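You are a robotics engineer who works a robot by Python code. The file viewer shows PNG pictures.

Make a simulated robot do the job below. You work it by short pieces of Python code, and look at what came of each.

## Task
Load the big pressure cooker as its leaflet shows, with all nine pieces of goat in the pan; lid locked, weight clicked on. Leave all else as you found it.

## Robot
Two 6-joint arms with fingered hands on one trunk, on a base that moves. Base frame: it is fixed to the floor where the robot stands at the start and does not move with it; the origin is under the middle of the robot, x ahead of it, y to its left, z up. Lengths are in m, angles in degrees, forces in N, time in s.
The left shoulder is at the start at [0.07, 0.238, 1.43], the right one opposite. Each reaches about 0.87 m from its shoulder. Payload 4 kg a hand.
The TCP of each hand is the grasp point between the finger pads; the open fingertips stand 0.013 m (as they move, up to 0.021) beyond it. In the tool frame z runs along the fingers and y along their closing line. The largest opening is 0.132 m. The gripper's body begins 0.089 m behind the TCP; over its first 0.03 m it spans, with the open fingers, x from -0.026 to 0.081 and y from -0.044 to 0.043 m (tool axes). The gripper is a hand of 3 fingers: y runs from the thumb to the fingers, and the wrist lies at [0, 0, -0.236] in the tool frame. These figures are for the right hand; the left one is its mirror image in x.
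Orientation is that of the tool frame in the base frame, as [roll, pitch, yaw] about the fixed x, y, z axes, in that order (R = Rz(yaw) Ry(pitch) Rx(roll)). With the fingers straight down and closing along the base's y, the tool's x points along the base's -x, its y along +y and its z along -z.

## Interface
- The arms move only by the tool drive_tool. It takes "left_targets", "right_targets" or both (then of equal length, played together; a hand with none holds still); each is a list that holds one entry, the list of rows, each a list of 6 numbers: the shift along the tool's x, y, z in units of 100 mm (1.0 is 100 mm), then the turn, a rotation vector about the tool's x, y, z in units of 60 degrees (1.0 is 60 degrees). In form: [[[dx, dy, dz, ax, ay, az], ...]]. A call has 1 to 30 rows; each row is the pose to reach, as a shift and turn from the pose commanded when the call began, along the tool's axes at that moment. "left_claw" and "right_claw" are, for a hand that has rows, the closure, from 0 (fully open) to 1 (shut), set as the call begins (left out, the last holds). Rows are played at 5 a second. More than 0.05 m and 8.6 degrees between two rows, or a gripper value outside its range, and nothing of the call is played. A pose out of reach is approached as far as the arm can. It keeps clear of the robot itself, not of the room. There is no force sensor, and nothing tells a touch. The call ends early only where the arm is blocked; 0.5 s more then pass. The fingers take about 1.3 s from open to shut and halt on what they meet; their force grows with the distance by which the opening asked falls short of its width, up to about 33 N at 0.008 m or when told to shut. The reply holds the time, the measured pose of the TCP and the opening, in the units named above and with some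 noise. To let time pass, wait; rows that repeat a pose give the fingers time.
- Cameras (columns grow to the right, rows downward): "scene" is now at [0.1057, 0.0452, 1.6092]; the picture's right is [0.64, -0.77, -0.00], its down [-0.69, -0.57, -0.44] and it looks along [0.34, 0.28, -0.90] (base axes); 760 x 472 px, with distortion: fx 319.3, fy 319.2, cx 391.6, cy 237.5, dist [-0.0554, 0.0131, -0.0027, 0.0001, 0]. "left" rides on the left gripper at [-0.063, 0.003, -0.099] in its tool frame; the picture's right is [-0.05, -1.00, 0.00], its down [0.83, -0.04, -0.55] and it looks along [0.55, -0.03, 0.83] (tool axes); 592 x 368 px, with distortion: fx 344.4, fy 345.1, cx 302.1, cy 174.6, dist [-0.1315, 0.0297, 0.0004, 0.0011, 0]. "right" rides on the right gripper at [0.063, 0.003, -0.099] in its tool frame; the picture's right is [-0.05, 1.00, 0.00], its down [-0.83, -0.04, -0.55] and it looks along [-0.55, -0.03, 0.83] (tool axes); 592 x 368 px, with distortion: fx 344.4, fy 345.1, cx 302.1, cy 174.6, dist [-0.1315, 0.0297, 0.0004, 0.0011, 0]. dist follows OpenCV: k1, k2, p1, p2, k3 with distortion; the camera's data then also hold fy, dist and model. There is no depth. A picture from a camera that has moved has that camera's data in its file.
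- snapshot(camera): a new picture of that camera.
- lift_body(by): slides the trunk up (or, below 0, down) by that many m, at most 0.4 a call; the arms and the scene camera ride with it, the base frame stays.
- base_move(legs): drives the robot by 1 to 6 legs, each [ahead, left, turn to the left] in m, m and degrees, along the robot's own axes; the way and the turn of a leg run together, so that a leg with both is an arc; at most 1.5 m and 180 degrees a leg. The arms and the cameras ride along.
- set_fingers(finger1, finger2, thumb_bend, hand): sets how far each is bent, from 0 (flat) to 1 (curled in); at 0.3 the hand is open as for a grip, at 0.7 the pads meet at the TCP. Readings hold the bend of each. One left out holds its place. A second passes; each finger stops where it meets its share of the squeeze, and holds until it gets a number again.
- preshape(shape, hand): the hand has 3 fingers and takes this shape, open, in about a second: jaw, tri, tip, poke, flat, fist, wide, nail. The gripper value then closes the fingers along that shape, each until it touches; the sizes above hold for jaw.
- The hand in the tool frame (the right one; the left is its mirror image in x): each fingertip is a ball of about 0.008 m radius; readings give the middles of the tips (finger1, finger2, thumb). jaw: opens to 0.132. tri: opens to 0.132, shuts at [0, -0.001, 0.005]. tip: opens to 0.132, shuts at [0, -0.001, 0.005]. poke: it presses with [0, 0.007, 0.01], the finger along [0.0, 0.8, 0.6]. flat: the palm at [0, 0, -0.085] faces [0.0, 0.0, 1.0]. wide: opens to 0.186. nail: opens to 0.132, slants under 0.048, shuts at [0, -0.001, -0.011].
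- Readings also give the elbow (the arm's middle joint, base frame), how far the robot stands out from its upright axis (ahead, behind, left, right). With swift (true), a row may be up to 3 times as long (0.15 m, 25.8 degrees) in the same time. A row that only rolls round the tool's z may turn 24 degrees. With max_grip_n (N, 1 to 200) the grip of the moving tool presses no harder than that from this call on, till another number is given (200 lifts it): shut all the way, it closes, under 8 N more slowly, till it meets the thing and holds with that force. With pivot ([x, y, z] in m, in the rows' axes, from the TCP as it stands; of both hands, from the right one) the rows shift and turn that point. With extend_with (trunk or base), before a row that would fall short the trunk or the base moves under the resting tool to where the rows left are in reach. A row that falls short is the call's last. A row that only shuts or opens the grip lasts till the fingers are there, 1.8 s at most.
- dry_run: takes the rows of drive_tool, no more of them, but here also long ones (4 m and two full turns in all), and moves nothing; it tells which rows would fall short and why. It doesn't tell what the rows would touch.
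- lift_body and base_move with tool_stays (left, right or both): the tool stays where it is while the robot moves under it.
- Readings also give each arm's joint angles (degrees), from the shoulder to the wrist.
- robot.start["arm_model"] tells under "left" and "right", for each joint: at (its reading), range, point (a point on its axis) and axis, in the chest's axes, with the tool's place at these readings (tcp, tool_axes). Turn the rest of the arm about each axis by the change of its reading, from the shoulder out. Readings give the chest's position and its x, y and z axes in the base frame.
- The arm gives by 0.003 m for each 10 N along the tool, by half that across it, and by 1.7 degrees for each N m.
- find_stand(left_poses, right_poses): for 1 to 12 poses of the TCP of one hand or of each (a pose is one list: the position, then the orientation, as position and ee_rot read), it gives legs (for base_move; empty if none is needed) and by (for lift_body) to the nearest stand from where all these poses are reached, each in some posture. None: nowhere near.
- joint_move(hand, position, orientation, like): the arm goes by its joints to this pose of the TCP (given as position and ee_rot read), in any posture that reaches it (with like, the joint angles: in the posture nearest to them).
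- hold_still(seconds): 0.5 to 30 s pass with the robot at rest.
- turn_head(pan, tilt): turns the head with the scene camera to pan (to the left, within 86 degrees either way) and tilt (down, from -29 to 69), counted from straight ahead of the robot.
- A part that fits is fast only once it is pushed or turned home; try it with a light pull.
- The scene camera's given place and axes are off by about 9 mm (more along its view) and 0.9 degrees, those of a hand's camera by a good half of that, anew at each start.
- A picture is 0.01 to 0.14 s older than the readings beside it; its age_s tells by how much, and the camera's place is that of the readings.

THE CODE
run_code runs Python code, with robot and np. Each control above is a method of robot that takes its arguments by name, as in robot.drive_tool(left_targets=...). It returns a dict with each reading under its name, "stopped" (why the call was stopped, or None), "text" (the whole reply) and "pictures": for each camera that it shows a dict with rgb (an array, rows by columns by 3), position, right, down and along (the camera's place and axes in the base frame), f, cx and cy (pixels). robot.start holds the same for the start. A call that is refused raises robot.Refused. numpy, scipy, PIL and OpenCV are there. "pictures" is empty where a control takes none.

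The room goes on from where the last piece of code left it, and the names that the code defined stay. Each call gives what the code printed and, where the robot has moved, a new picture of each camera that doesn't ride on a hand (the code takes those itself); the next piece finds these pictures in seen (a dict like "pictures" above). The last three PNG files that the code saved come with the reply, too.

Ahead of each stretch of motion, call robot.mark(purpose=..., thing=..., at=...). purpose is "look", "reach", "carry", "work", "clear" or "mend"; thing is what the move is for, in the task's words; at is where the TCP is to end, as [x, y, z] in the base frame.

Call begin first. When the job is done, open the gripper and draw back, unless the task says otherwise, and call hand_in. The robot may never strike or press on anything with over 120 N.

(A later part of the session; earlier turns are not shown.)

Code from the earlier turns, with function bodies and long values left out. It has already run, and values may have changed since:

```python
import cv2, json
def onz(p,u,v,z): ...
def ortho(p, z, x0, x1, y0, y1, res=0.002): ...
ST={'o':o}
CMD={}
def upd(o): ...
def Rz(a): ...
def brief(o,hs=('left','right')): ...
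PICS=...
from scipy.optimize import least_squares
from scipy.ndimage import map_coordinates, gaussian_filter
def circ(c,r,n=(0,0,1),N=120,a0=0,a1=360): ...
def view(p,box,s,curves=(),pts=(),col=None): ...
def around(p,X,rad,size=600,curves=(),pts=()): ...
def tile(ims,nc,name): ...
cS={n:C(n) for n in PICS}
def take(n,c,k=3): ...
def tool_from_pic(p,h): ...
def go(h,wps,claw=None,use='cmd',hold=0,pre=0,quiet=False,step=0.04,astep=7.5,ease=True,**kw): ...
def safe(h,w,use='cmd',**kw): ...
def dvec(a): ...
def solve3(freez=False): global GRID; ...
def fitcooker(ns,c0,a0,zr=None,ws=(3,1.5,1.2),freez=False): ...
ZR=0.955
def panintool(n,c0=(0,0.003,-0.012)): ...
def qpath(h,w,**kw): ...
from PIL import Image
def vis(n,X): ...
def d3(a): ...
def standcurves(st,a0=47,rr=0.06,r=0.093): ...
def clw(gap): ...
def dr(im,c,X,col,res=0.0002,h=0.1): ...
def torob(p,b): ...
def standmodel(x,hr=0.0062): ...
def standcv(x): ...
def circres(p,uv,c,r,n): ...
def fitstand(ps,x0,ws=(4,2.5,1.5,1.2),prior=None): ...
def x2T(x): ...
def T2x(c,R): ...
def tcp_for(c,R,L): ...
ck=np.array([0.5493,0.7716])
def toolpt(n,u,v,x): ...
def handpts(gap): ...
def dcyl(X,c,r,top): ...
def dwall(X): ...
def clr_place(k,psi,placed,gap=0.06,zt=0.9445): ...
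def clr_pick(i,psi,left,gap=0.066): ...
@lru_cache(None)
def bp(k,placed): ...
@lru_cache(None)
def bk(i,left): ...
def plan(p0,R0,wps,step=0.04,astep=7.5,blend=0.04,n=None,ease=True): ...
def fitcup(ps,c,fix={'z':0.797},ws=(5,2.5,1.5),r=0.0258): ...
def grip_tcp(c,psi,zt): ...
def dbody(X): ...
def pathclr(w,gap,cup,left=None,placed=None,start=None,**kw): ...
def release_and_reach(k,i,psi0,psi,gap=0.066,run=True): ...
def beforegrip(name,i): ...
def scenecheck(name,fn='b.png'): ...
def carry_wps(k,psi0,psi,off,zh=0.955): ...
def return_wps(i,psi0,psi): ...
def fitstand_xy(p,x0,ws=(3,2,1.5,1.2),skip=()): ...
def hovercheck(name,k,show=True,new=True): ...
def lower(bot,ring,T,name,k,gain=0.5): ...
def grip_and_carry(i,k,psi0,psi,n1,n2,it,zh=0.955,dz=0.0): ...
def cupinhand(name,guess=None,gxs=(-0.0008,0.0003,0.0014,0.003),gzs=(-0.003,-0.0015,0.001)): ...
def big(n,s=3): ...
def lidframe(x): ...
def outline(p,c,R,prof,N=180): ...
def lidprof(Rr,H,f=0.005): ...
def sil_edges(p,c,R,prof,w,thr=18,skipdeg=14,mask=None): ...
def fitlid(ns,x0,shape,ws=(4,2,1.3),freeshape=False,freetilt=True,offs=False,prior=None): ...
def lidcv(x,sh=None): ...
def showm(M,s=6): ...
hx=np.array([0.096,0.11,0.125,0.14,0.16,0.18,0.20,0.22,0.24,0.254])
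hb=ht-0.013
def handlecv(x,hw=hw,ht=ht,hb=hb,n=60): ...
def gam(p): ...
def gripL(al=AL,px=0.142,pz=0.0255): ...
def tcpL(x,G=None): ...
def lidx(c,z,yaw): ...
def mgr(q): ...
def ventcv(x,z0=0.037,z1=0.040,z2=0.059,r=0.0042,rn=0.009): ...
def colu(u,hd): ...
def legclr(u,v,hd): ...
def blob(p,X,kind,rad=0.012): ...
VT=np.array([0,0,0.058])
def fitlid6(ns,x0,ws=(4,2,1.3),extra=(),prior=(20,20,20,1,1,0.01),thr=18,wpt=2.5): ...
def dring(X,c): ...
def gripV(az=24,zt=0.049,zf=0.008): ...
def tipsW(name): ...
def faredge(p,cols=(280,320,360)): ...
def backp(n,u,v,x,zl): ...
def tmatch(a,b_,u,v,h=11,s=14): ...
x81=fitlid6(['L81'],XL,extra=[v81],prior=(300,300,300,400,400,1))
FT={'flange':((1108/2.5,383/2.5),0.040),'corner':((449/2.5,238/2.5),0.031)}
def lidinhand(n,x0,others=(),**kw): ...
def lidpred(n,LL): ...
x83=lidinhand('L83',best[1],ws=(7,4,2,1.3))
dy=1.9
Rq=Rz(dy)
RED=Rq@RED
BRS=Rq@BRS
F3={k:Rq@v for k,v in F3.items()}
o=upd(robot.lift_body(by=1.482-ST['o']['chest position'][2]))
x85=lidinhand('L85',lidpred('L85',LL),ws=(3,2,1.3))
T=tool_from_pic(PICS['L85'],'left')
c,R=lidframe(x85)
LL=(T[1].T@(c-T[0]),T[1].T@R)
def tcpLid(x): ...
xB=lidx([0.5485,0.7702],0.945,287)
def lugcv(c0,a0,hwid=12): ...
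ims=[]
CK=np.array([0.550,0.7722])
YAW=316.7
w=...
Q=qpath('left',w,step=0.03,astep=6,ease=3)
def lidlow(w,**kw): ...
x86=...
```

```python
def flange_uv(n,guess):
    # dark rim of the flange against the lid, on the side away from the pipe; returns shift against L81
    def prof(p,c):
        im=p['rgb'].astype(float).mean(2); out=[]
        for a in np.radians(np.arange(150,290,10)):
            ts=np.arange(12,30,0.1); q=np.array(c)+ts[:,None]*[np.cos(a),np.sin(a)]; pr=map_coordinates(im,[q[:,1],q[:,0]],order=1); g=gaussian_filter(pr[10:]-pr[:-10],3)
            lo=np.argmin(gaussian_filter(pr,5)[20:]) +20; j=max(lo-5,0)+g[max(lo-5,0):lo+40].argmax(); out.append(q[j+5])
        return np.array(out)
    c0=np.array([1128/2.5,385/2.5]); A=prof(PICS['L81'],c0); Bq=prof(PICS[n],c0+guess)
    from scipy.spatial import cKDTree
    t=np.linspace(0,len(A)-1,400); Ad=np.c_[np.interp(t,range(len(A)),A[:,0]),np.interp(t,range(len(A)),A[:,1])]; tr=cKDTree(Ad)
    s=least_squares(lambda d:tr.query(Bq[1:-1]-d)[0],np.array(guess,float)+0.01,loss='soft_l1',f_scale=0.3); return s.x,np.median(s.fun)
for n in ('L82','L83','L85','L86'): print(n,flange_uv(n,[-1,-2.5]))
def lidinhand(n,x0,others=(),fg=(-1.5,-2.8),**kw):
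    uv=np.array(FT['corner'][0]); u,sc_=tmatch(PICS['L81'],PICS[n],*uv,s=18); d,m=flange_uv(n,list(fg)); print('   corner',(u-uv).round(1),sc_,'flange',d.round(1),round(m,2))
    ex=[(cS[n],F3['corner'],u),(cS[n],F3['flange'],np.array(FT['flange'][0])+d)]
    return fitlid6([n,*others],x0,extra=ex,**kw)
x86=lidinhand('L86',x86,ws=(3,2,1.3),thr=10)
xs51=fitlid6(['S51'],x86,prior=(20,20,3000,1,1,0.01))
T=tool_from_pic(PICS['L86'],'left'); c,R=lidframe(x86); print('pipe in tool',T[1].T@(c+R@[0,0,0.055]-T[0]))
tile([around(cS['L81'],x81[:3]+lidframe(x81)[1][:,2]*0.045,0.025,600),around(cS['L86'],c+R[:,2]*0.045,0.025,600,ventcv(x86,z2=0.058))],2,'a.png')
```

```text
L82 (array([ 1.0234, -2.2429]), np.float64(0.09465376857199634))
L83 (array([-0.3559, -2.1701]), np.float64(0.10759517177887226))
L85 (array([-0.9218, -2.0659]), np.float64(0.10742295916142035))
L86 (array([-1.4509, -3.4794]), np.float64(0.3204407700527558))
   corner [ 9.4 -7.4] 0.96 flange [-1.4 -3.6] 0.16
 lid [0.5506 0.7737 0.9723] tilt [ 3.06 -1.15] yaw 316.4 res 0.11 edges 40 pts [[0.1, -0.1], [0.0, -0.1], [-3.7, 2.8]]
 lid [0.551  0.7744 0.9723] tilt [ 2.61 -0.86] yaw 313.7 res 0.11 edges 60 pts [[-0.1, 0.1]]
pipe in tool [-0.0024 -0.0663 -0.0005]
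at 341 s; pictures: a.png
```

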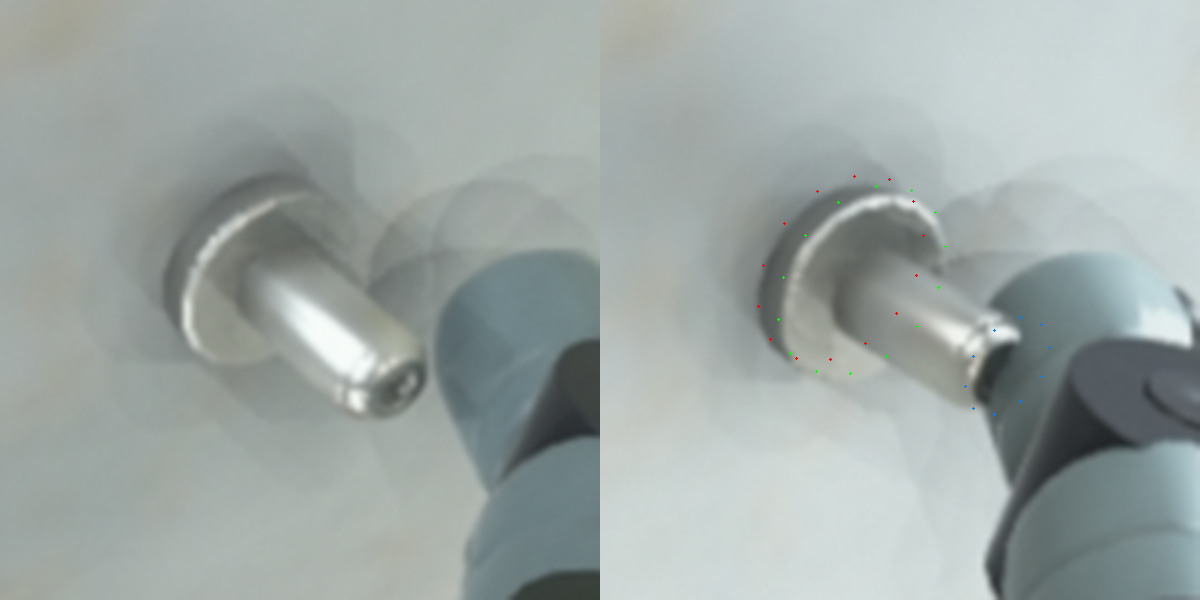

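```python
take('S52','scene',6)
xm=x86.copy(); xm[3:5]=np.radians([2.9,-1.05])
for n in ('S51','S52'):
    fitlid6([n],xm,prior=(20,20,30000,5000,5000,0.01),wpt=0.01); fitlid6([n],xm,prior=(20,20,20,5000,5000,0.01),wpt=0.01)
print(fitcooker(['S47'],ck,4.7,zr=0.9538),fitcooker(['S46'],ck,4.7,zr=0.9538),fitcooker(['S47'],ck,4.7,freez=True))
print(fitcooker(['L50','L51','L52','L78','L64','L68','L76'],ck,4.7,freez=True))
for n in ['L50','L52','L78','L56','L60','L64','L68','L72','L76']: print(n,fitcooker([n],ck,4.7,zr=0.954))
cS47=np.array([0.5481,0.7691])
tile([around(cS['S47'],[CK[0]+0.03,CK[1]-0.03,0.955],0.15,800,[lugcv(cS47,4.7),circ([*cS47,ZR],0.1158)]),around(cS['S52'],[CK[0]+0.03,CK[1]-0.03,0.955],0.15,800,[lugcv(cS47,4.7)]+lidcv(xm))],2,'b.png')
print(cS['S47']['position'],cS['S52']['position'])
```

```text
lid [0.5503 0.7746 0.9723] tilt [ 2.9  -1.05] yaw 316.1 res 0.14 edges 57 pts [[-0.9, -0.2]]
 lid [0.5523 0.7769 0.9691] tilt [ 2.9  -1.05] yaw 316.1 res 0.07 edges 60 pts [[-0.8, -0.4]]
 lid [0.5503 0.7746 0.9723] tilt [ 2.9  -1.05] yaw 316.1 res 0.13 edges 57 pts [[-0.9, -0.2]]
 lid [0.5523 0.7767 0.9693] tilt [ 2.9  -1.05] yaw 316.1 res 0.07 edges 58 pts [[-0.8, -0.4]]
(array([0.5486, 0.77  , 0.9538, 0.122 , 0.1162]), 0.14, 62) (array([0.548 , 0.7692, 0.9538, 0.1229, 0.117 ]), 0.13, 109) (array([0.5426, 0.7615, 0.9646, 0.1213, 0.1156]), 0.09, 64)
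(array([0.5514, 0.7718, 0.9528, 0.1237, 0.1179]), 0.25, 216)
L50 (array([0.55  , 0.7718, 0.954 , 0.1225, 0.1167]), 0.11, 47)
L52 (array([0.5502, 0.7722, 0.954 , 0.1233, 0.1175]), 0.1, 70)
L78 (array([0.5503, 0.7733, 0.954 , 0.1214, 0.1155]), 0.07, 26)
L56 (array([0.5488, 0.7718, 0.954 , 0.1221, 0.1162]), 0.13, 32)
L60 (array([0.5493, 0.7716, 0.954 , 0.1213, 0.1155]), 0.0, 3)
L64 (array([0.5513, 0.7699, 0.954 , 0.1242, 0.1185]), 0.08, 36)
L68 (array([0.5506, 0.7554, 0.954 , 0.1213, 0.1155]), 0.0, 5)
L72 (array([0.5493, 0.7716, 0.954 , 0.1213, 0.1155]), 0.0, 3)
L76 (array([0.5515, 0.772 , 0.954 , 0.1216, 0.1159]), 0.16, 32)
[0.2427 0.2162 1.6735] [0.2424 0.2187 1.6789]
at 341 s; pictures: b.png
```

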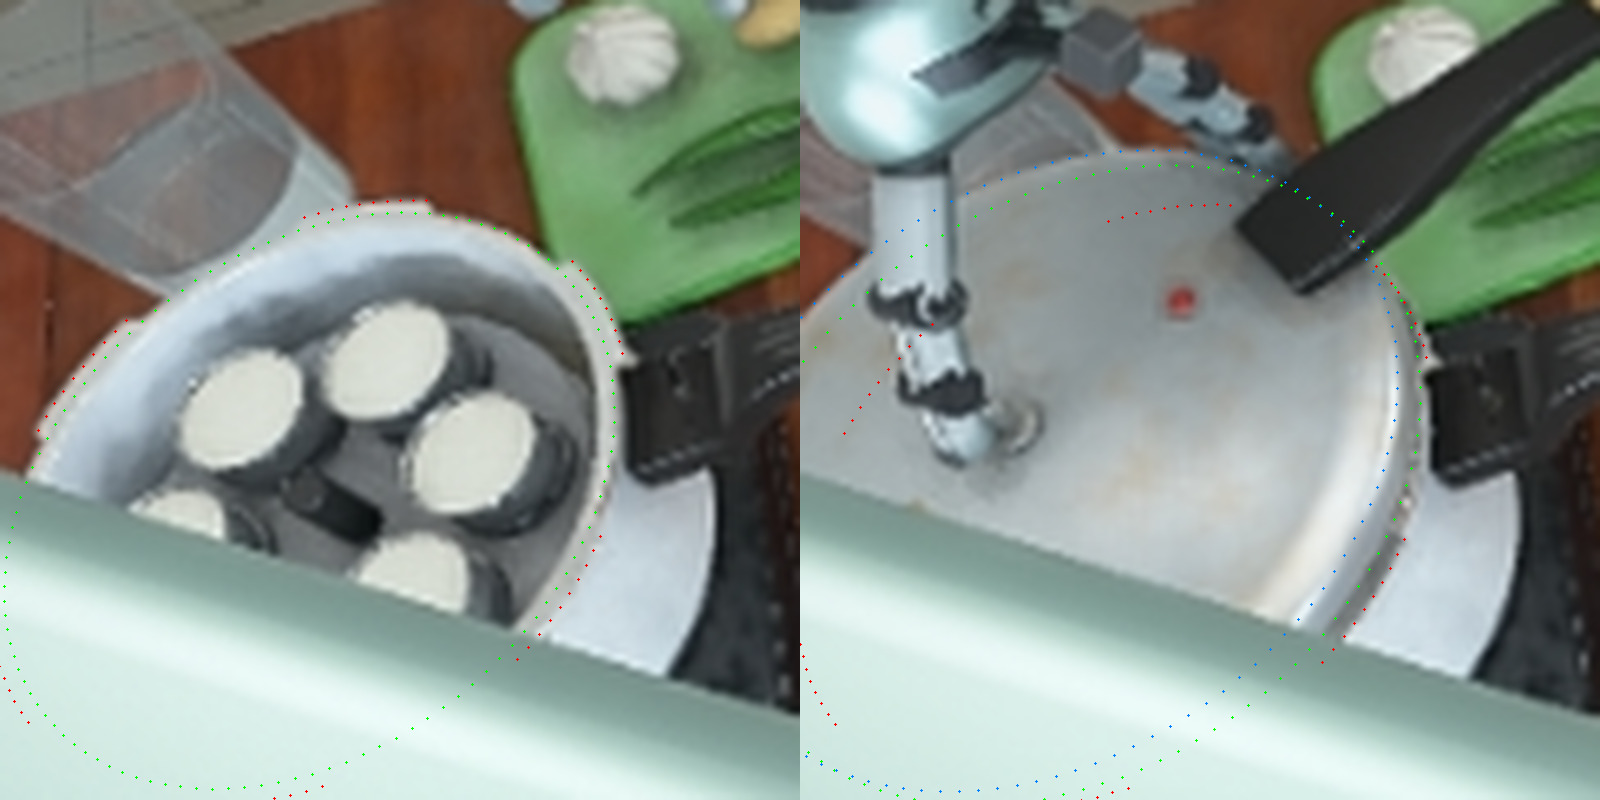

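```python
T=tool_from_pic(PICS['L86'],'left'); c,R=lidframe(xm); LL=(T[1].T@(c-T[0]),T[1].T@R)
p0,R0=CMD['left']; trk=T[0]-p0; print(trk)
tg=xm[:2]-[0.0005,0.0026]-0.5*trk[:2]
print(tg)
w=[(*tcpLid(lidx(tg,0.962,YAW)),0.006),(*tcpLid(lidx(tg,0.9495,YAW)),0.004)]
go('left',w,astep=1.5)
take('L87','left'); take('S53','scene')
xp=lidpred('L87',LL); print('pred',xp[:3],np.degrees(xp[3:5]))
x87=lidinhand('L87',xp,ws=(4,2,1.3),thr=10); print(ST['o']['left_fingertips'])
fitlid6(['S53'],x87,prior=(20,20,30000,1,1,0.01))
def diffim(a,b,fn='a.png'):
    a=PICS[a]['rgb'].astype(np.uint8); b_=PICS[b]['rgb'].astype(np.uint8); ov=np.dstack([a.mean(2),b_.mean(2),b_.mean(2)]).astype(np.uint8)
    Image.fromarray(np.vstack([cv2.resize(b_,None,fx=2,fy=2,interpolation=cv2.INTER_CUBIC),cv2.resize(ov,None,fx=2,fy=2,interpolation=cv2.INTER_CUBIC)])).save(fn)
diffim('L86','L87')
tile([around(cS['S53'],[CK[0]+0.03,CK[1]-0.03,0.955],0.15,800,lidcv(x87)),around(cS['S53'],[CK[0]+0.03,CK[1]-0.03,0.955],0.15,800)],2,'b.png')
```

```text
[ 0.0004 -0.0011 -0.0004]
[0.5499 0.7716]
left t 342.7 at [0.6107 0.7522 0.9846] err mm [ 0.1 -0.7 -0.5] rot err [-0.16  0.26 -0.15] gap 0.1286 q [2.5, 57.0, 0.0, 57.0, 60.2, -93.4, -27.6] chest 1.4807
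pred [0.55   0.771  0.9492] [-0.1565  0.265 ]
   corner [10.2 -6.9] 0.96 flange [-0.3 -4.4] 0.2
 lid [0.5492 0.7701 0.9494] tilt [-0.86  0.63] yaw 316.9 res 0.08 edges 38 pts [[0.1, -0.1], [0.0, -0.1], [-3.7, 2.7]]
[[-0.0121, 0.0717, 0.0047], [0.0117, 0.0733, 0.0057], [-0.0002, -0.0768, 0.003]]
 lid [0.5497 0.7703 0.9494] tilt [-1.32  1.02] yaw 314.2 res 0.06 edges 53 pts [[-0.1, 0.1]]
at 343 s; pictures: scene, a.png, b.png
```

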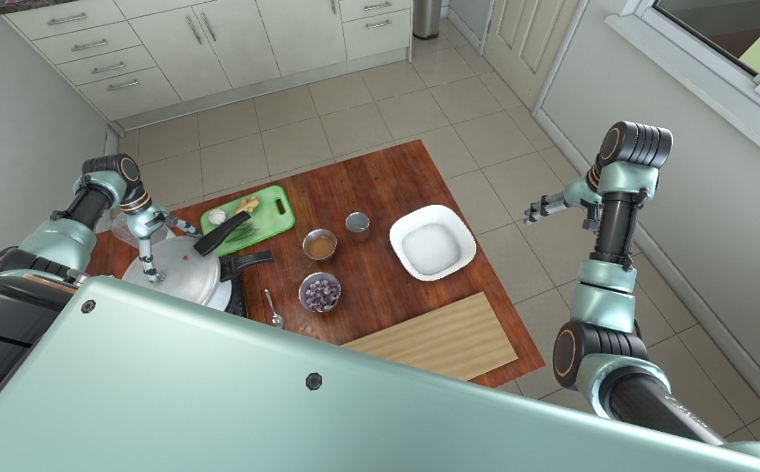

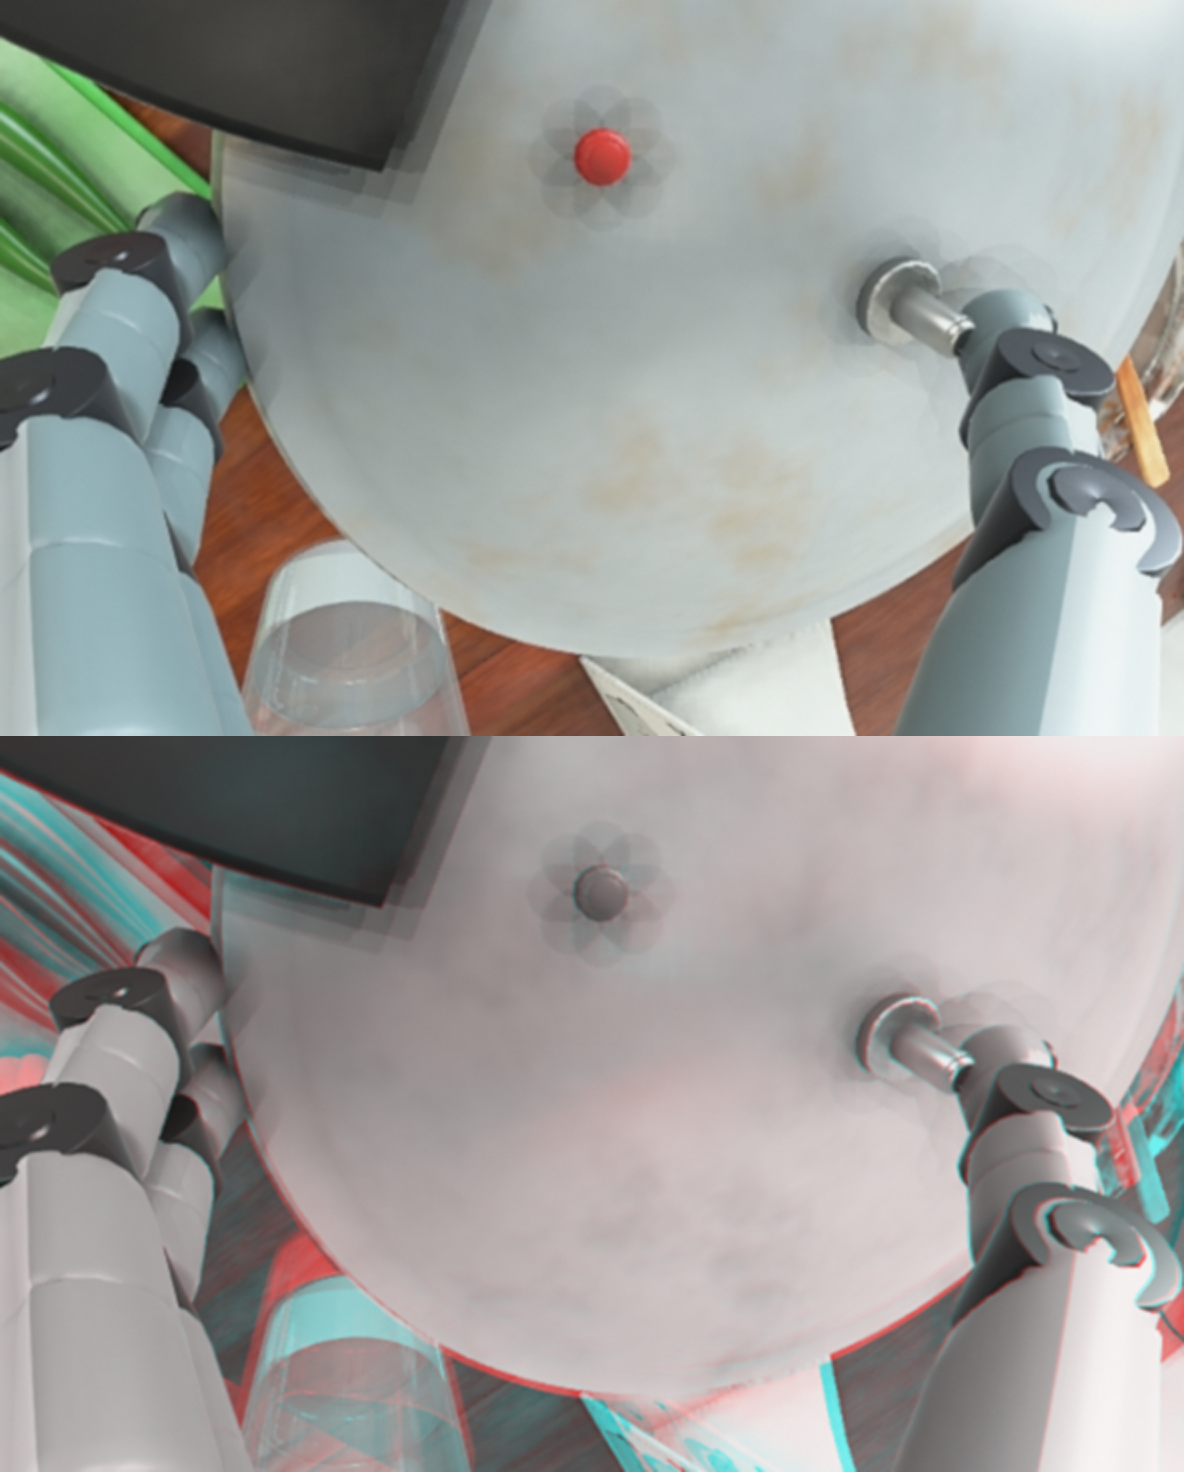

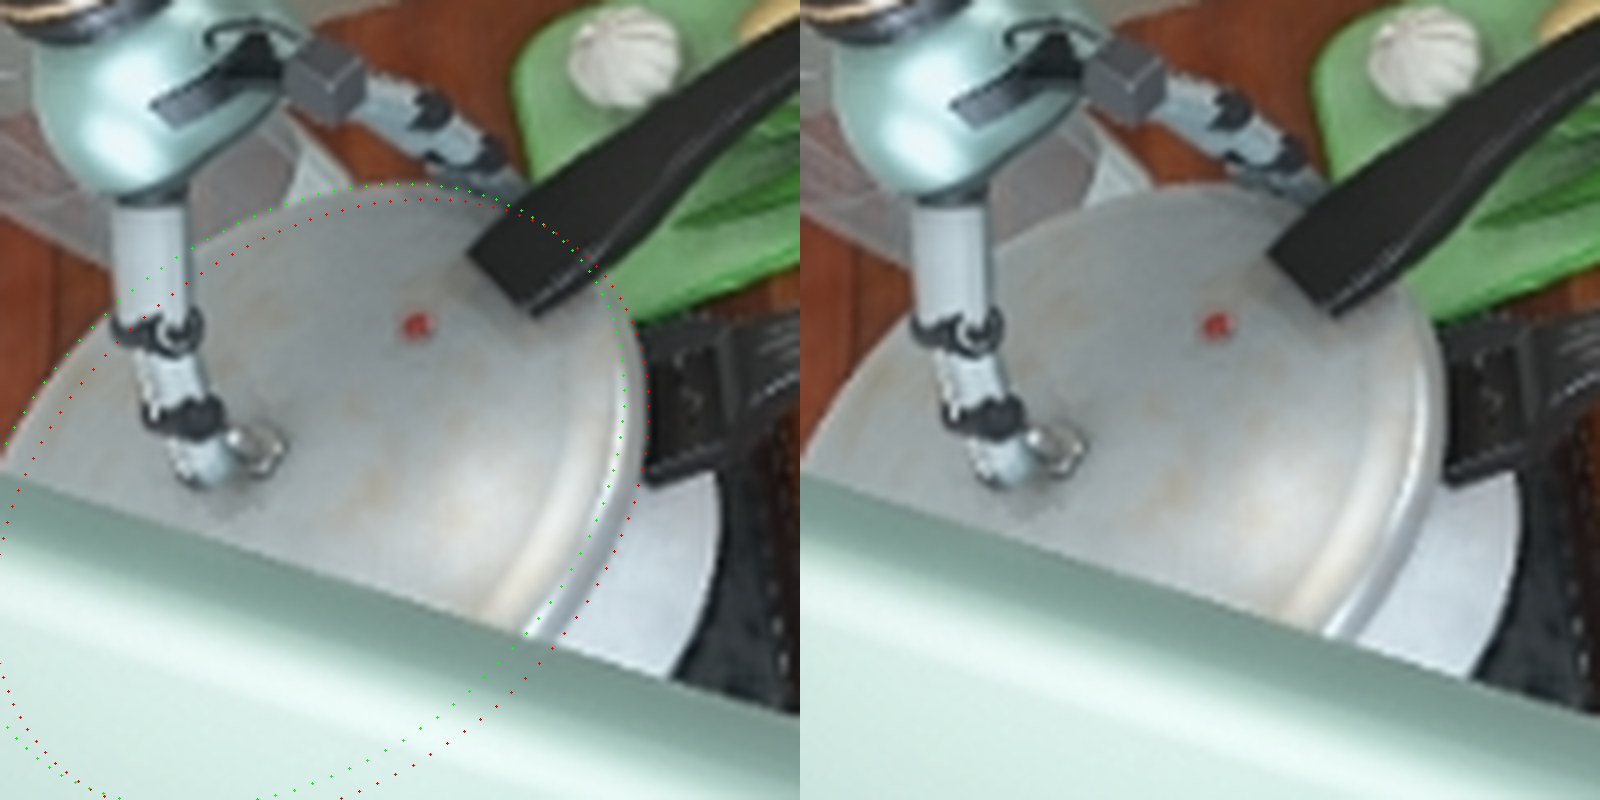

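```python
p0,R0=CMD['left']
T=tool_from_pic(PICS['L87'],'left'); c,R=lidframe(x87); LL=(T[1].T@(c-T[0]),T[1].T@R)
go('left',[(p0+[0,0,-0.004],R0,0.002)],ease=False)
take('L88','left'); take('S54','scene')
xp=lidpred('L88',LL); print('pred',xp[:3],np.degrees(xp[3:5]))
x88=lidinhand('L88',xp,ws=(6,4,2,1.3),thr=10); print(ST['o']['left_fingertips'])
fitlid6(['S54'],x88,prior=(20,20,30000,1,1,0.01))
diffim('L87','L88')
```

```text
left t 343.4 at [0.6113 0.7513 0.9806] err mm [ 0.8 -1.6 -0.5] rot err [0.   0.39 0.01] gap 0.1282 q [2.9, 56.4, 0.0, 56.5, 59.4, -93.2, -27.7] chest 1.4814
pred [0.5497 0.7692 0.9456] [-0.7059  0.7557]
   corner [10.7 -7.7] 0.96 flange [ 0.8 -5.8] 0.1
 lid [0.5493 0.7688 0.9457] tilt [-0.54  0.67] yaw 317.3 res 0.09 edges 38 pts [[0.1, -0.1], [0.0, -0.1], [-3.6, 2.6]]
[[-0.0121, 0.0717, 0.0047], [0.0125, 0.0715, 0.0046], [-0.0002, -0.0768, 0.003]]
 lid [0.5497 0.7698 0.9457] tilt [-0.8   0.83] yaw 314.4 res 0.07 edges 51 pts [[-0.1, 0.1]]
at 343 s; pictures: scene, a.png
```

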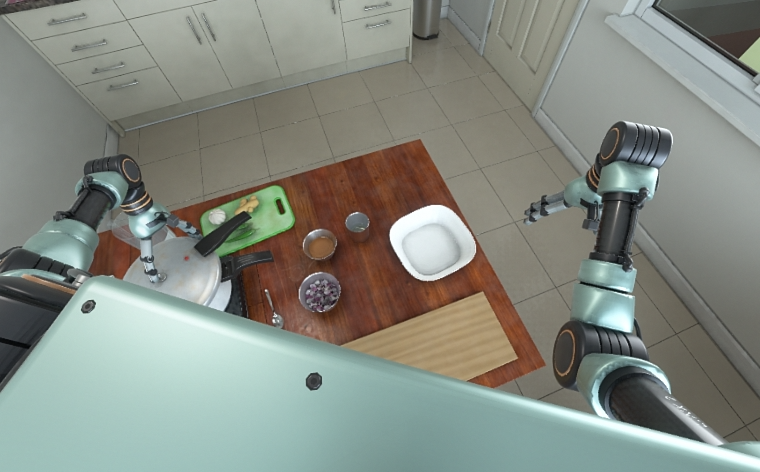

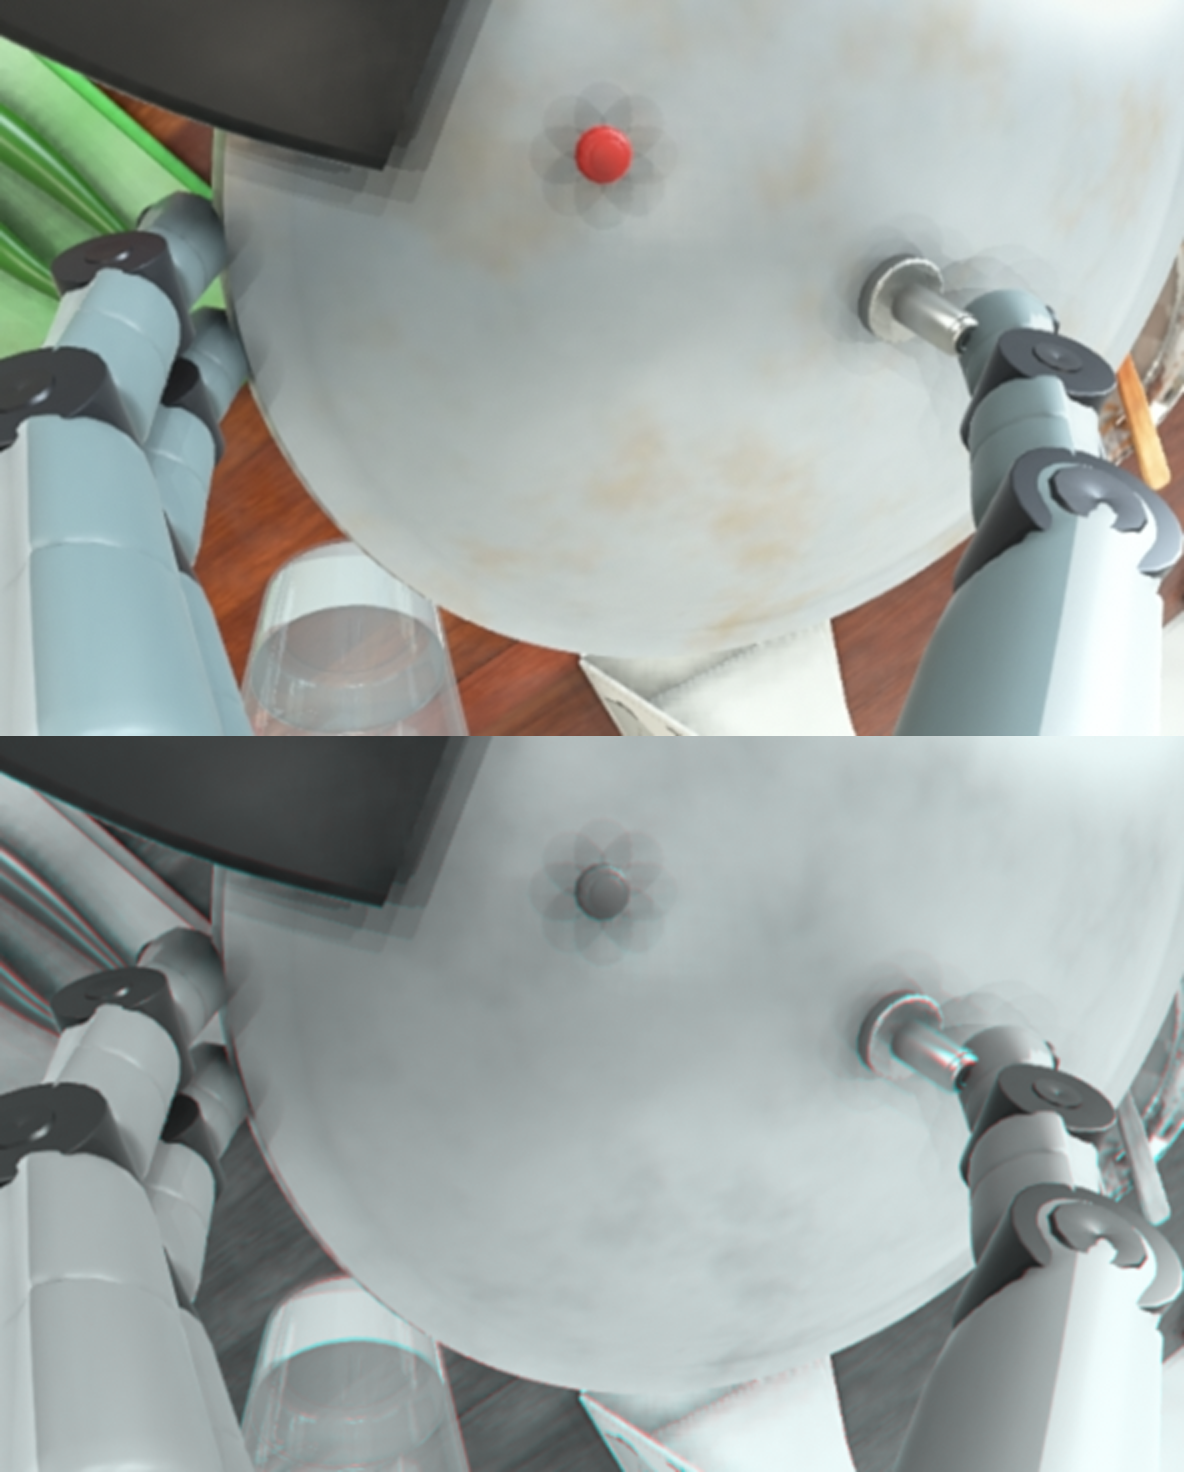

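```python
def stepdown(dz,ln,sn,prev,xprev,rot=0):
    global LL
    p0,R0=CMD['left']
    T=tool_from_pic(PICS[prev],'left'); c,R=lidframe(xprev); LL=(T[1].T@(c-T[0]),T[1].T@R)
    go('left',[(p0+[0,0,dz],R0,0.002)],ease=False)
    take(ln,'left'); take(sn,'scene')
    xp=lidpred(ln,LL); print('pred',xp[:3],np.degrees(xp[3:5]))
    x=lidinhand(ln,xp,ws=(6,4,2,1.3),thr=10,fg=(0.8,-5.8)); print(ST['o']['left_fingertips'])
    fitlid6([sn],x,prior=(20,20,30000,1,1,0.01)); diffim(prev,ln); return x
x89=stepdown(-0.004,'L89','S55','L88',x88)
```

```text
left t 344.0 at [0.6114 0.7513 0.9801] err mm [ 0.9 -1.6  3. ] rot err [-0.01  0.34  0.04] gap 0.1281 q [3.6, 56.1, 0.0, 55.6, 58.8, -93.2, -28.3] chest 1.4803
pred [0.5495 0.7687 0.9451] [-0.5534  0.6155]
   corner [11.3 -8.5] 0.96 flange [ 0.3 -6.1] 0.16
 lid [0.5496 0.7694 0.9446] tilt [0.3  0.25] yaw 317.1 res 0.09 edges 38 pts [[0.1, -0.1], [0.0, -0.1], [-3.6, 2.8]]
[[-0.0121, 0.0717, 0.0047], [0.0125, 0.0715, 0.0046], [-0.0003, -0.0779, 0.0029]]
 lid [0.5494 0.77   0.9446] tilt [-0.11  0.29] yaw 314.1 res 0.06 edges 51 pts [[-0.0, 0.0]]
at 344 s; pictures: scene, a.png
```

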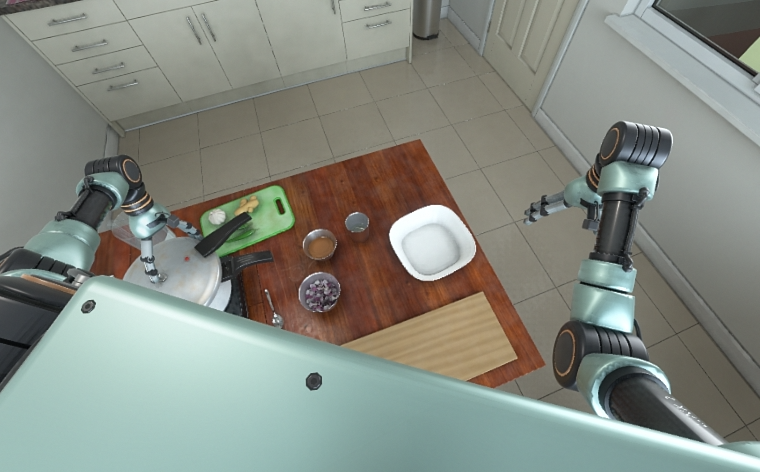

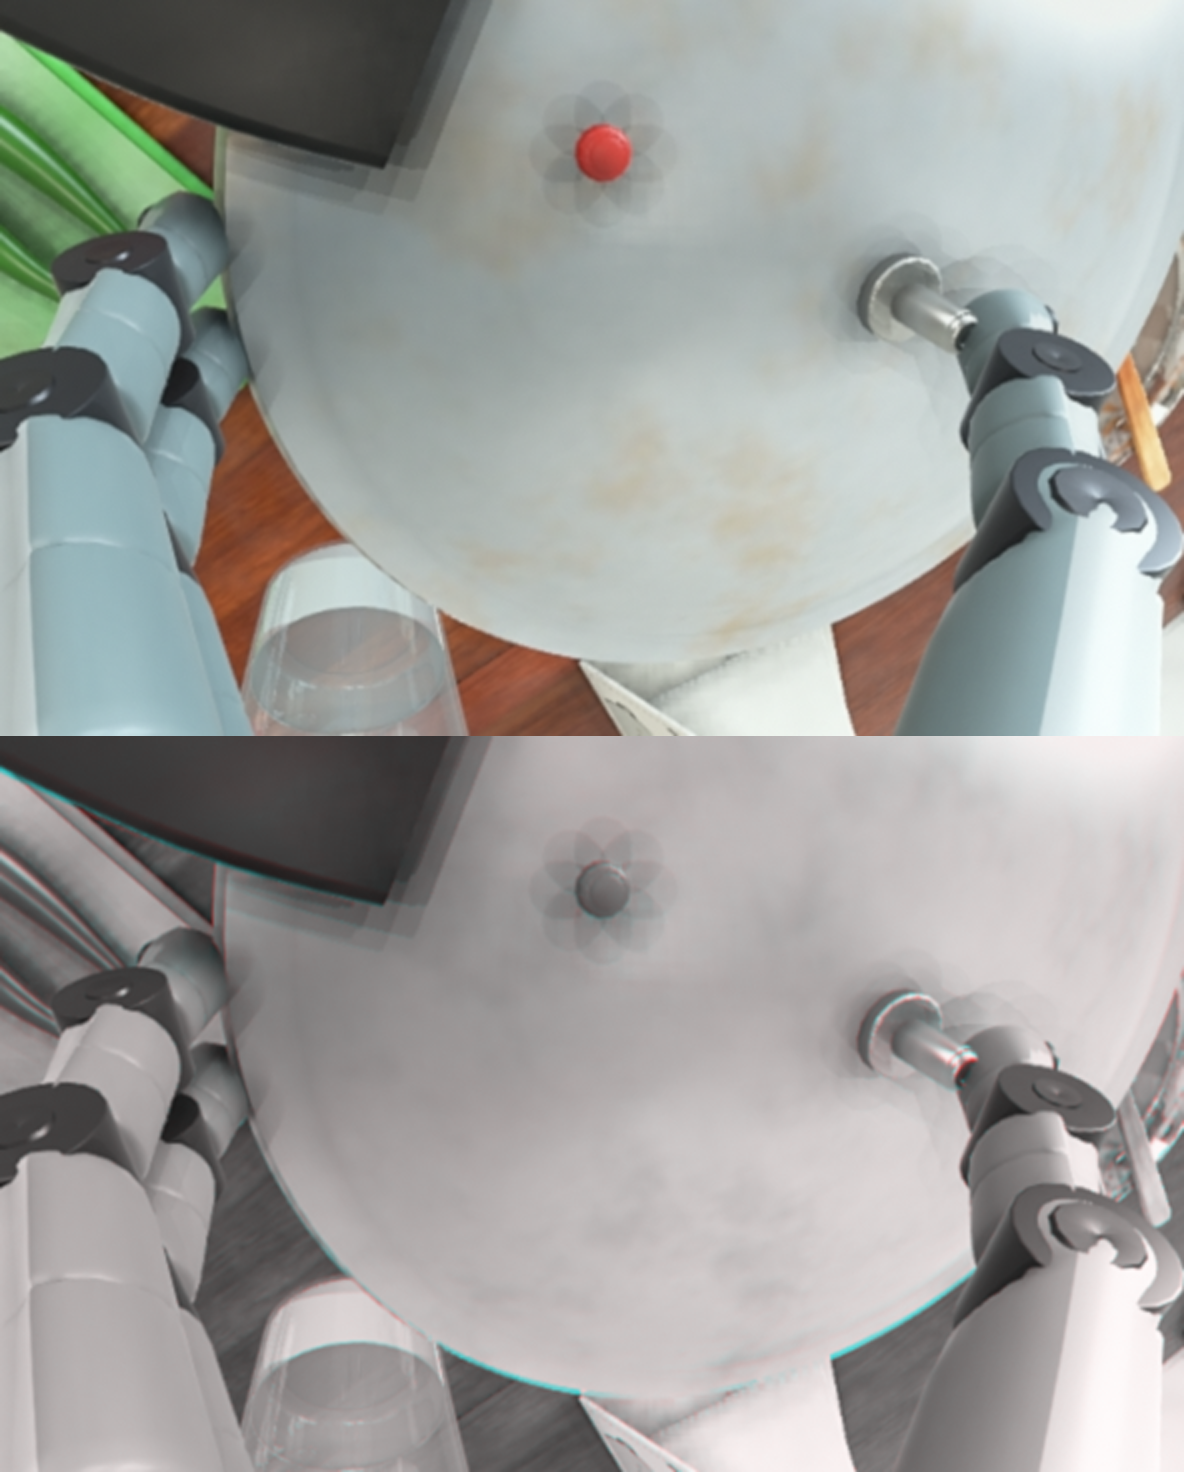

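```python
AX=np.array([0.5492,0.7700,0])
def turn(deg,dz=0,rate=2.5,ax=None):
    ax=AX if ax is None else ax; p0,R0=CMD['left']; n=max(2,int(abs(deg)/2))
    w=[(ax+Rz(deg*i/n)@(p0-ax)+[0,0,dz*min(1,2*i/n)],Rz(deg*i/n)@R0) for i in range(1,n+1)]
    qpath('left',w,astep=rate)
    if safe('left',w,astep=rate): return go('left',w,astep=rate)
robot.mark(purpose="work",thing="lid",at=[*(AX+Rz(-30)@(CMD['left'][0]-AX))])
T=tool_from_pic(PICS['L89'],'left'); c,R=lidframe(x89); LL=(T[1].T@(c-T[0]),T[1].T@R)
turn(-13,dz=0.001)
take('L90','left'); take('S56','scene')
xp=lidpred('L90',LL); print('pred',xp[:3],np.degrees(xp[3:5]),xp[5])
try: x90=lidinhand('L90',xp,ws=(6,4,2,1.3),thr=10,fg=(0.3,-6)); print(ST['o']['left_fingertips'])
except Exception as e: print(e)
diffim('L89','L90')
def sdiff(a,b,fn='b.png',X=None,rad=0.2):
    X=[CK[0]+0.05,CK[1]-0.07,0.94] if X is None else X
    A=around(cS[a],X,rad,800); Bm=around(cS[b],X,rad,800); tile([Bm,np.dstack([A.mean(2),Bm.mean(2),Bm.mean(2)]).astype(np.uint8)],2,fn)
sdiff('S55','S56')
```

```text
n 7 qmin [  2.  54.   0.  54.  54. -94. -36.] qmax [  6.  55.   0.  62.  56. -94. -30.] jump 1.6
rows 7 worst 0.0001 margin 21.8 maxjump 1.6 q_end [  0.  55.   0.  62.  56. -93. -35.]
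left t 345.8 at [0.6105 0.7371 0.9808] err mm [ 5.4 -2.5  2.6] rot err [-0.33 -0.5   0.41] gap 0.0505 q [-1.0, 56.4, 0.0, 64.1, 57.8, -92.6, -33.9] chest 1.4805
pred [0.5547 0.768  0.9443] [-0.0505 -0.6513] 304.505071653457
attempt to get argmax of an empty sequence
at 346 s; pictures: scene, a.png, b.png
```

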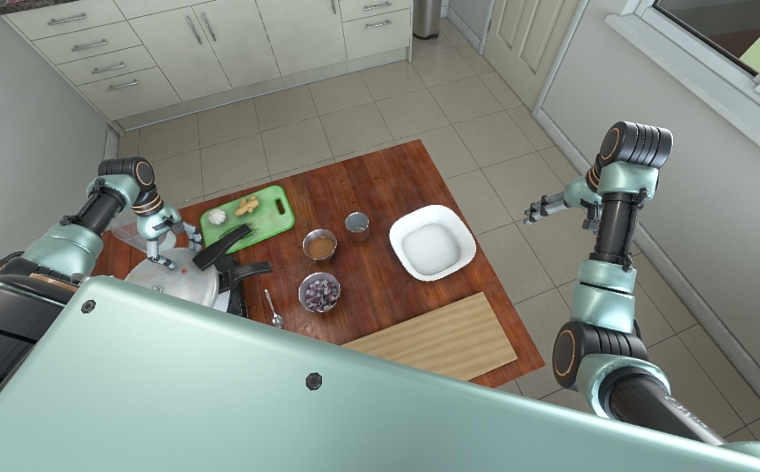

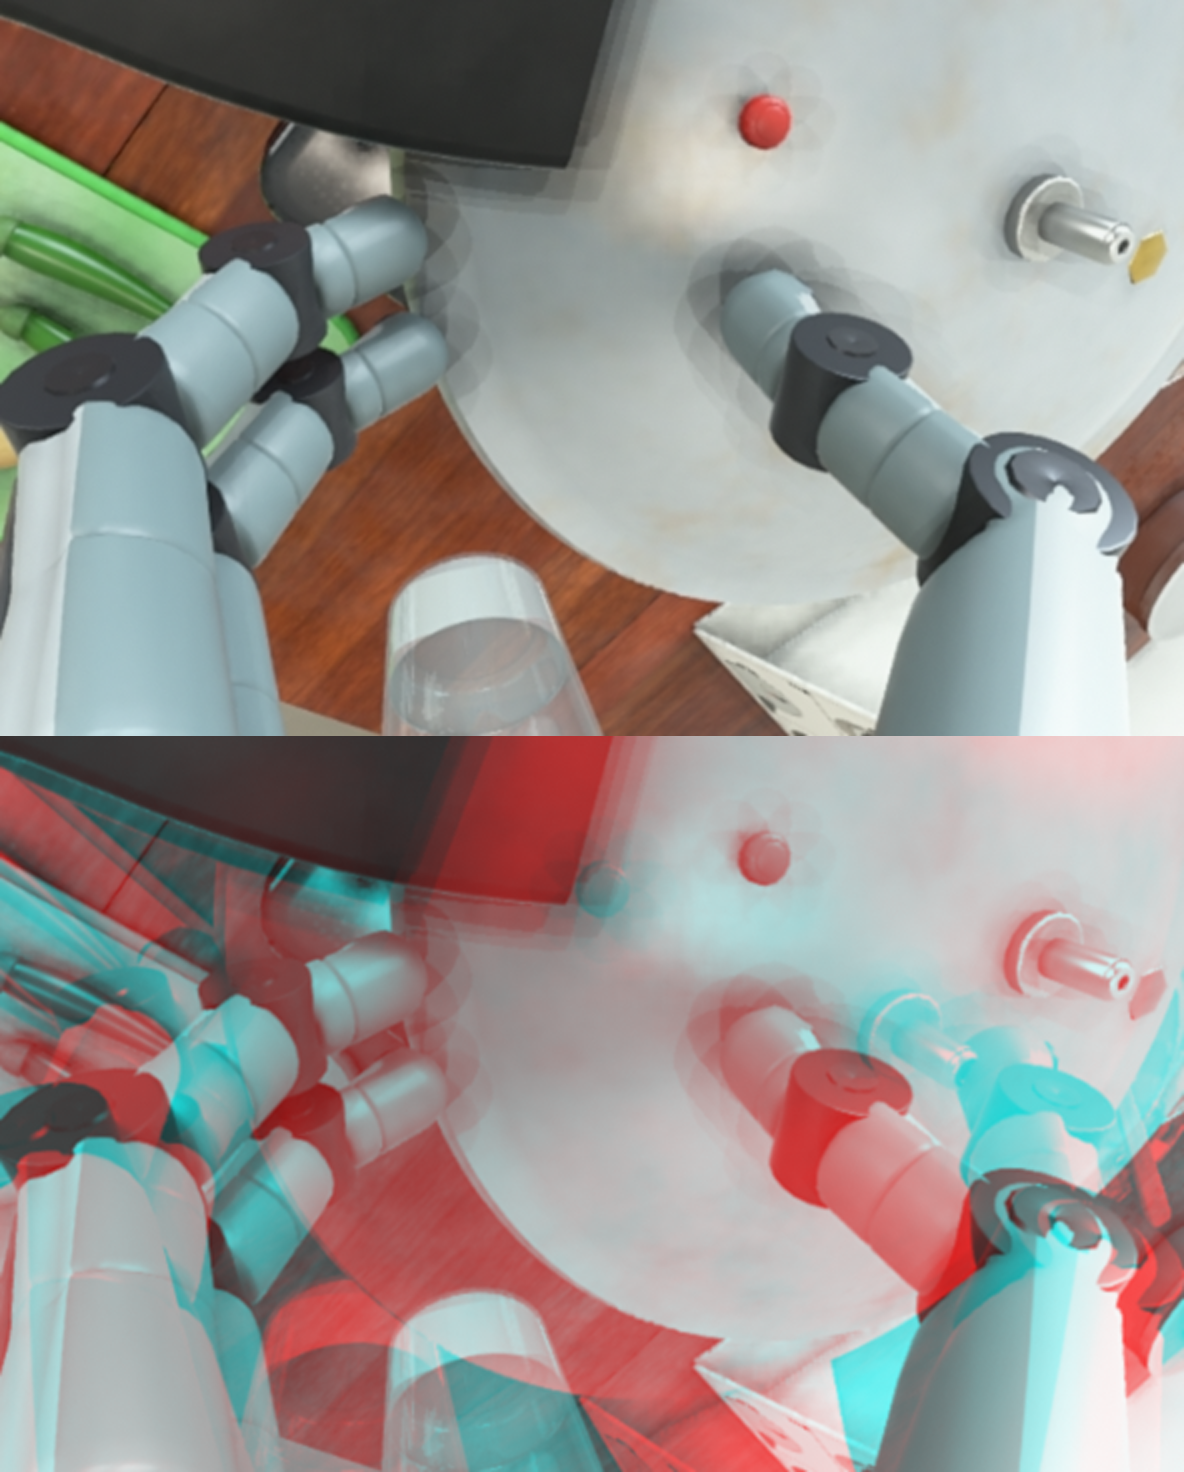

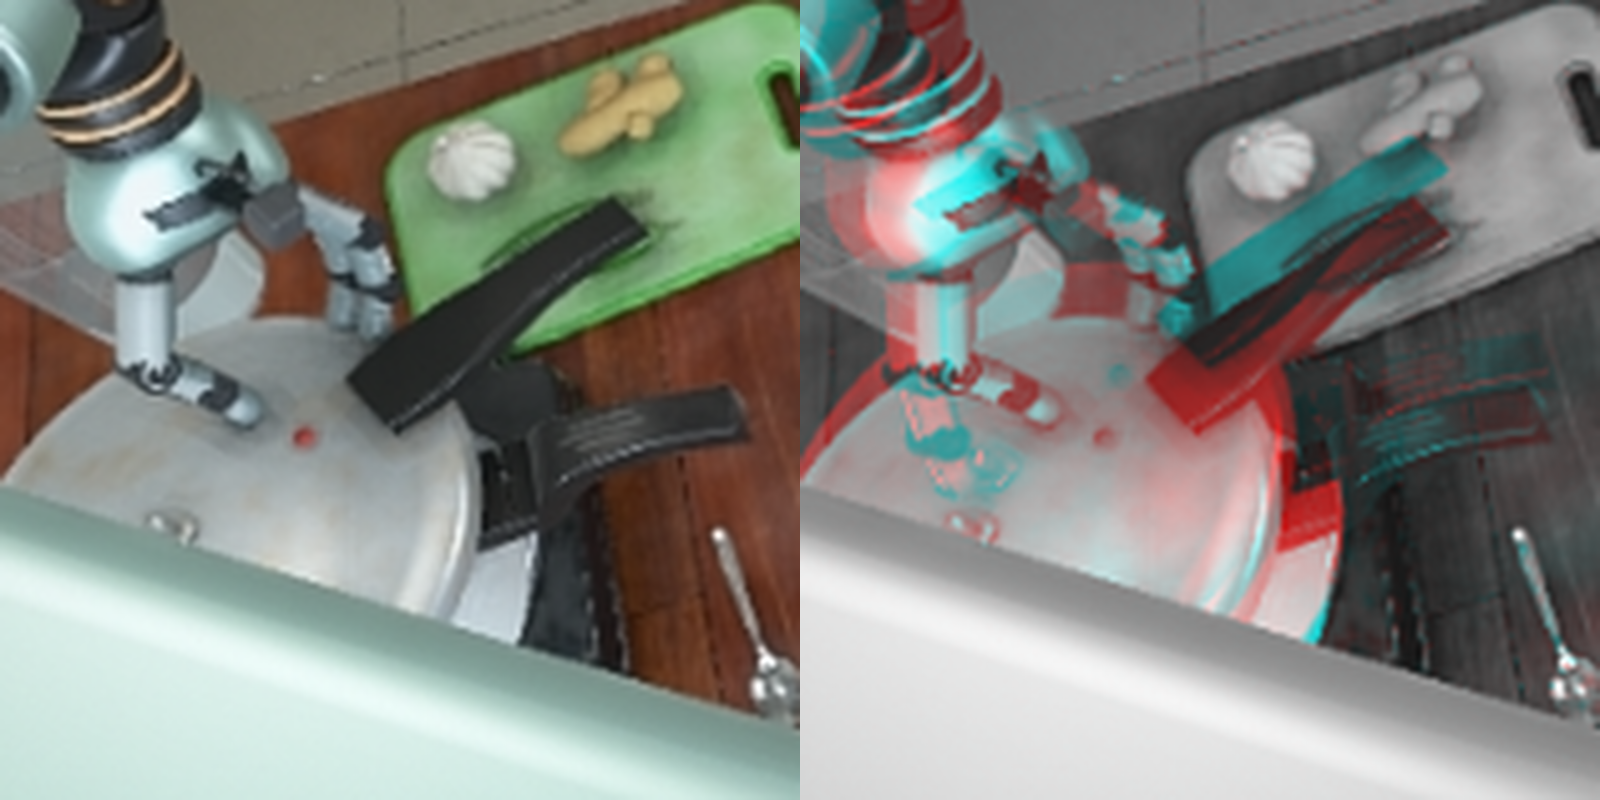

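```python
print(ST['o']['text'])
RED=np.array([0.0675,0.0,0.0348]); BRS=np.array([-0.045,0,0.0367])
g=onz(cS['L90'],1122/2-.25,246/2-.25,0.9446+0.058); print('vent',g)
x0=np.r_[g[:2],0.9446,0,0,311]
v90=(cS['L90'],VT,np.array([1122/2-.25,246/2-.25]))
x90=fitlid6(['L90'],x0,extra=[v90],ws=(8,4,2,1.3),thr=10)
xs=fitlid6(['S56'],x90,prior=(20,20,3000,1,1,0.01))
tile([view(cS['L90'],np.array([0,0,592,368]),2,lidcv(x90)+handlecv(x90)+ventcv(x90,z2=0.058))],1,'a.png')
xb=lidx(x90[:2],0.936,286)
tile([around(cS['S56'],[CK[0]+0.02,CK[1]-0.07,0.94],0.2,900,lidcv(x90)+handlecv(x90)+handlecv(xb)[1:])],1,'b.png')
ims=[]
for n in ['S4','S5','S6','S8','S29','R6']:
    ims.append(around(cS[n],[*ck,0.84],0.2,600,[circ([*ck,0.83],0.09),circ([*ck,0.83],0.113)]))
tile(ims,3,'c.png')
```

```text
time_s: 345.8
left_position: [0.6078, 0.7376, 0.9816]
left_ee_rot: [-164.2, 8.4, 60.7]
left_finger_gap: 0.0505
left_shape: wide
left_bend: [0.53, 0.54, 0.55]
left_fingertips: [[-0.0121, 0.0368, 0.0061], [0.012, 0.0344, 0.0048], [-0.0003, -0.033, 0.0049]]
left_joint angles: [-1.0, 56.4, 0.0, 64.1, 57.8, -92.6, -33.9]
left_elbow: [0.3781, 0.6887, 1.3042]
right_position: [0.5726, -0.1601, 1.0925]
right_ee_rot: [179.9, 2.9, 161.5]
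right_finger_gap: 0.1322
right_shape: jaw
right_bend: [0.3, 0.3, 0.3]
right_fingertips: [[0.0114, 0.074, 0.0045], [-0.0114, 0.0733, 0.0048], [-0.001, -0.0748, 0.0041]]
right_joint angles: [27.0, 0.8, 0.0, 90.8, 1.0, -114.8, -89.8]
right_elbow: [0.2809, -0.0643, 1.2097]
left joints allow a turn about the tool's z of: [130.0, -200.0]
trunk travel left (down, up): [-0.927, 0.013]
robot x, y, heading: [0.1237, 0.242, -18.3]
stands out: [0.58, 0.235, 0.694, 0.325]
chest position: [0.1313, 0.2435, 1.4805]
chest axes: [[0.9482, -0.3177, -0.0034], [0.3177, 0.9482, -0.0013], [0.0036, 0.0002, 1.0]]
head pan, tilt: [15.0, 62.0]
vent [0.5185 0.7716 1.0026]
 lid [0.5187 0.7722 0.9447] tilt [ 0.66 -0.12] yaw 314.6 res 0.08 edges 22 pts [[0.1, 0.1], [-0.1, -0.0]]
 lid [0.5182 0.7715 0.9447] tilt [0.03 0.99] yaw 313.2 res 0.05 edges 42 pts [[-0.0, 0.0]]
at 346 s; pictures: a.png, b.png, c.png
```

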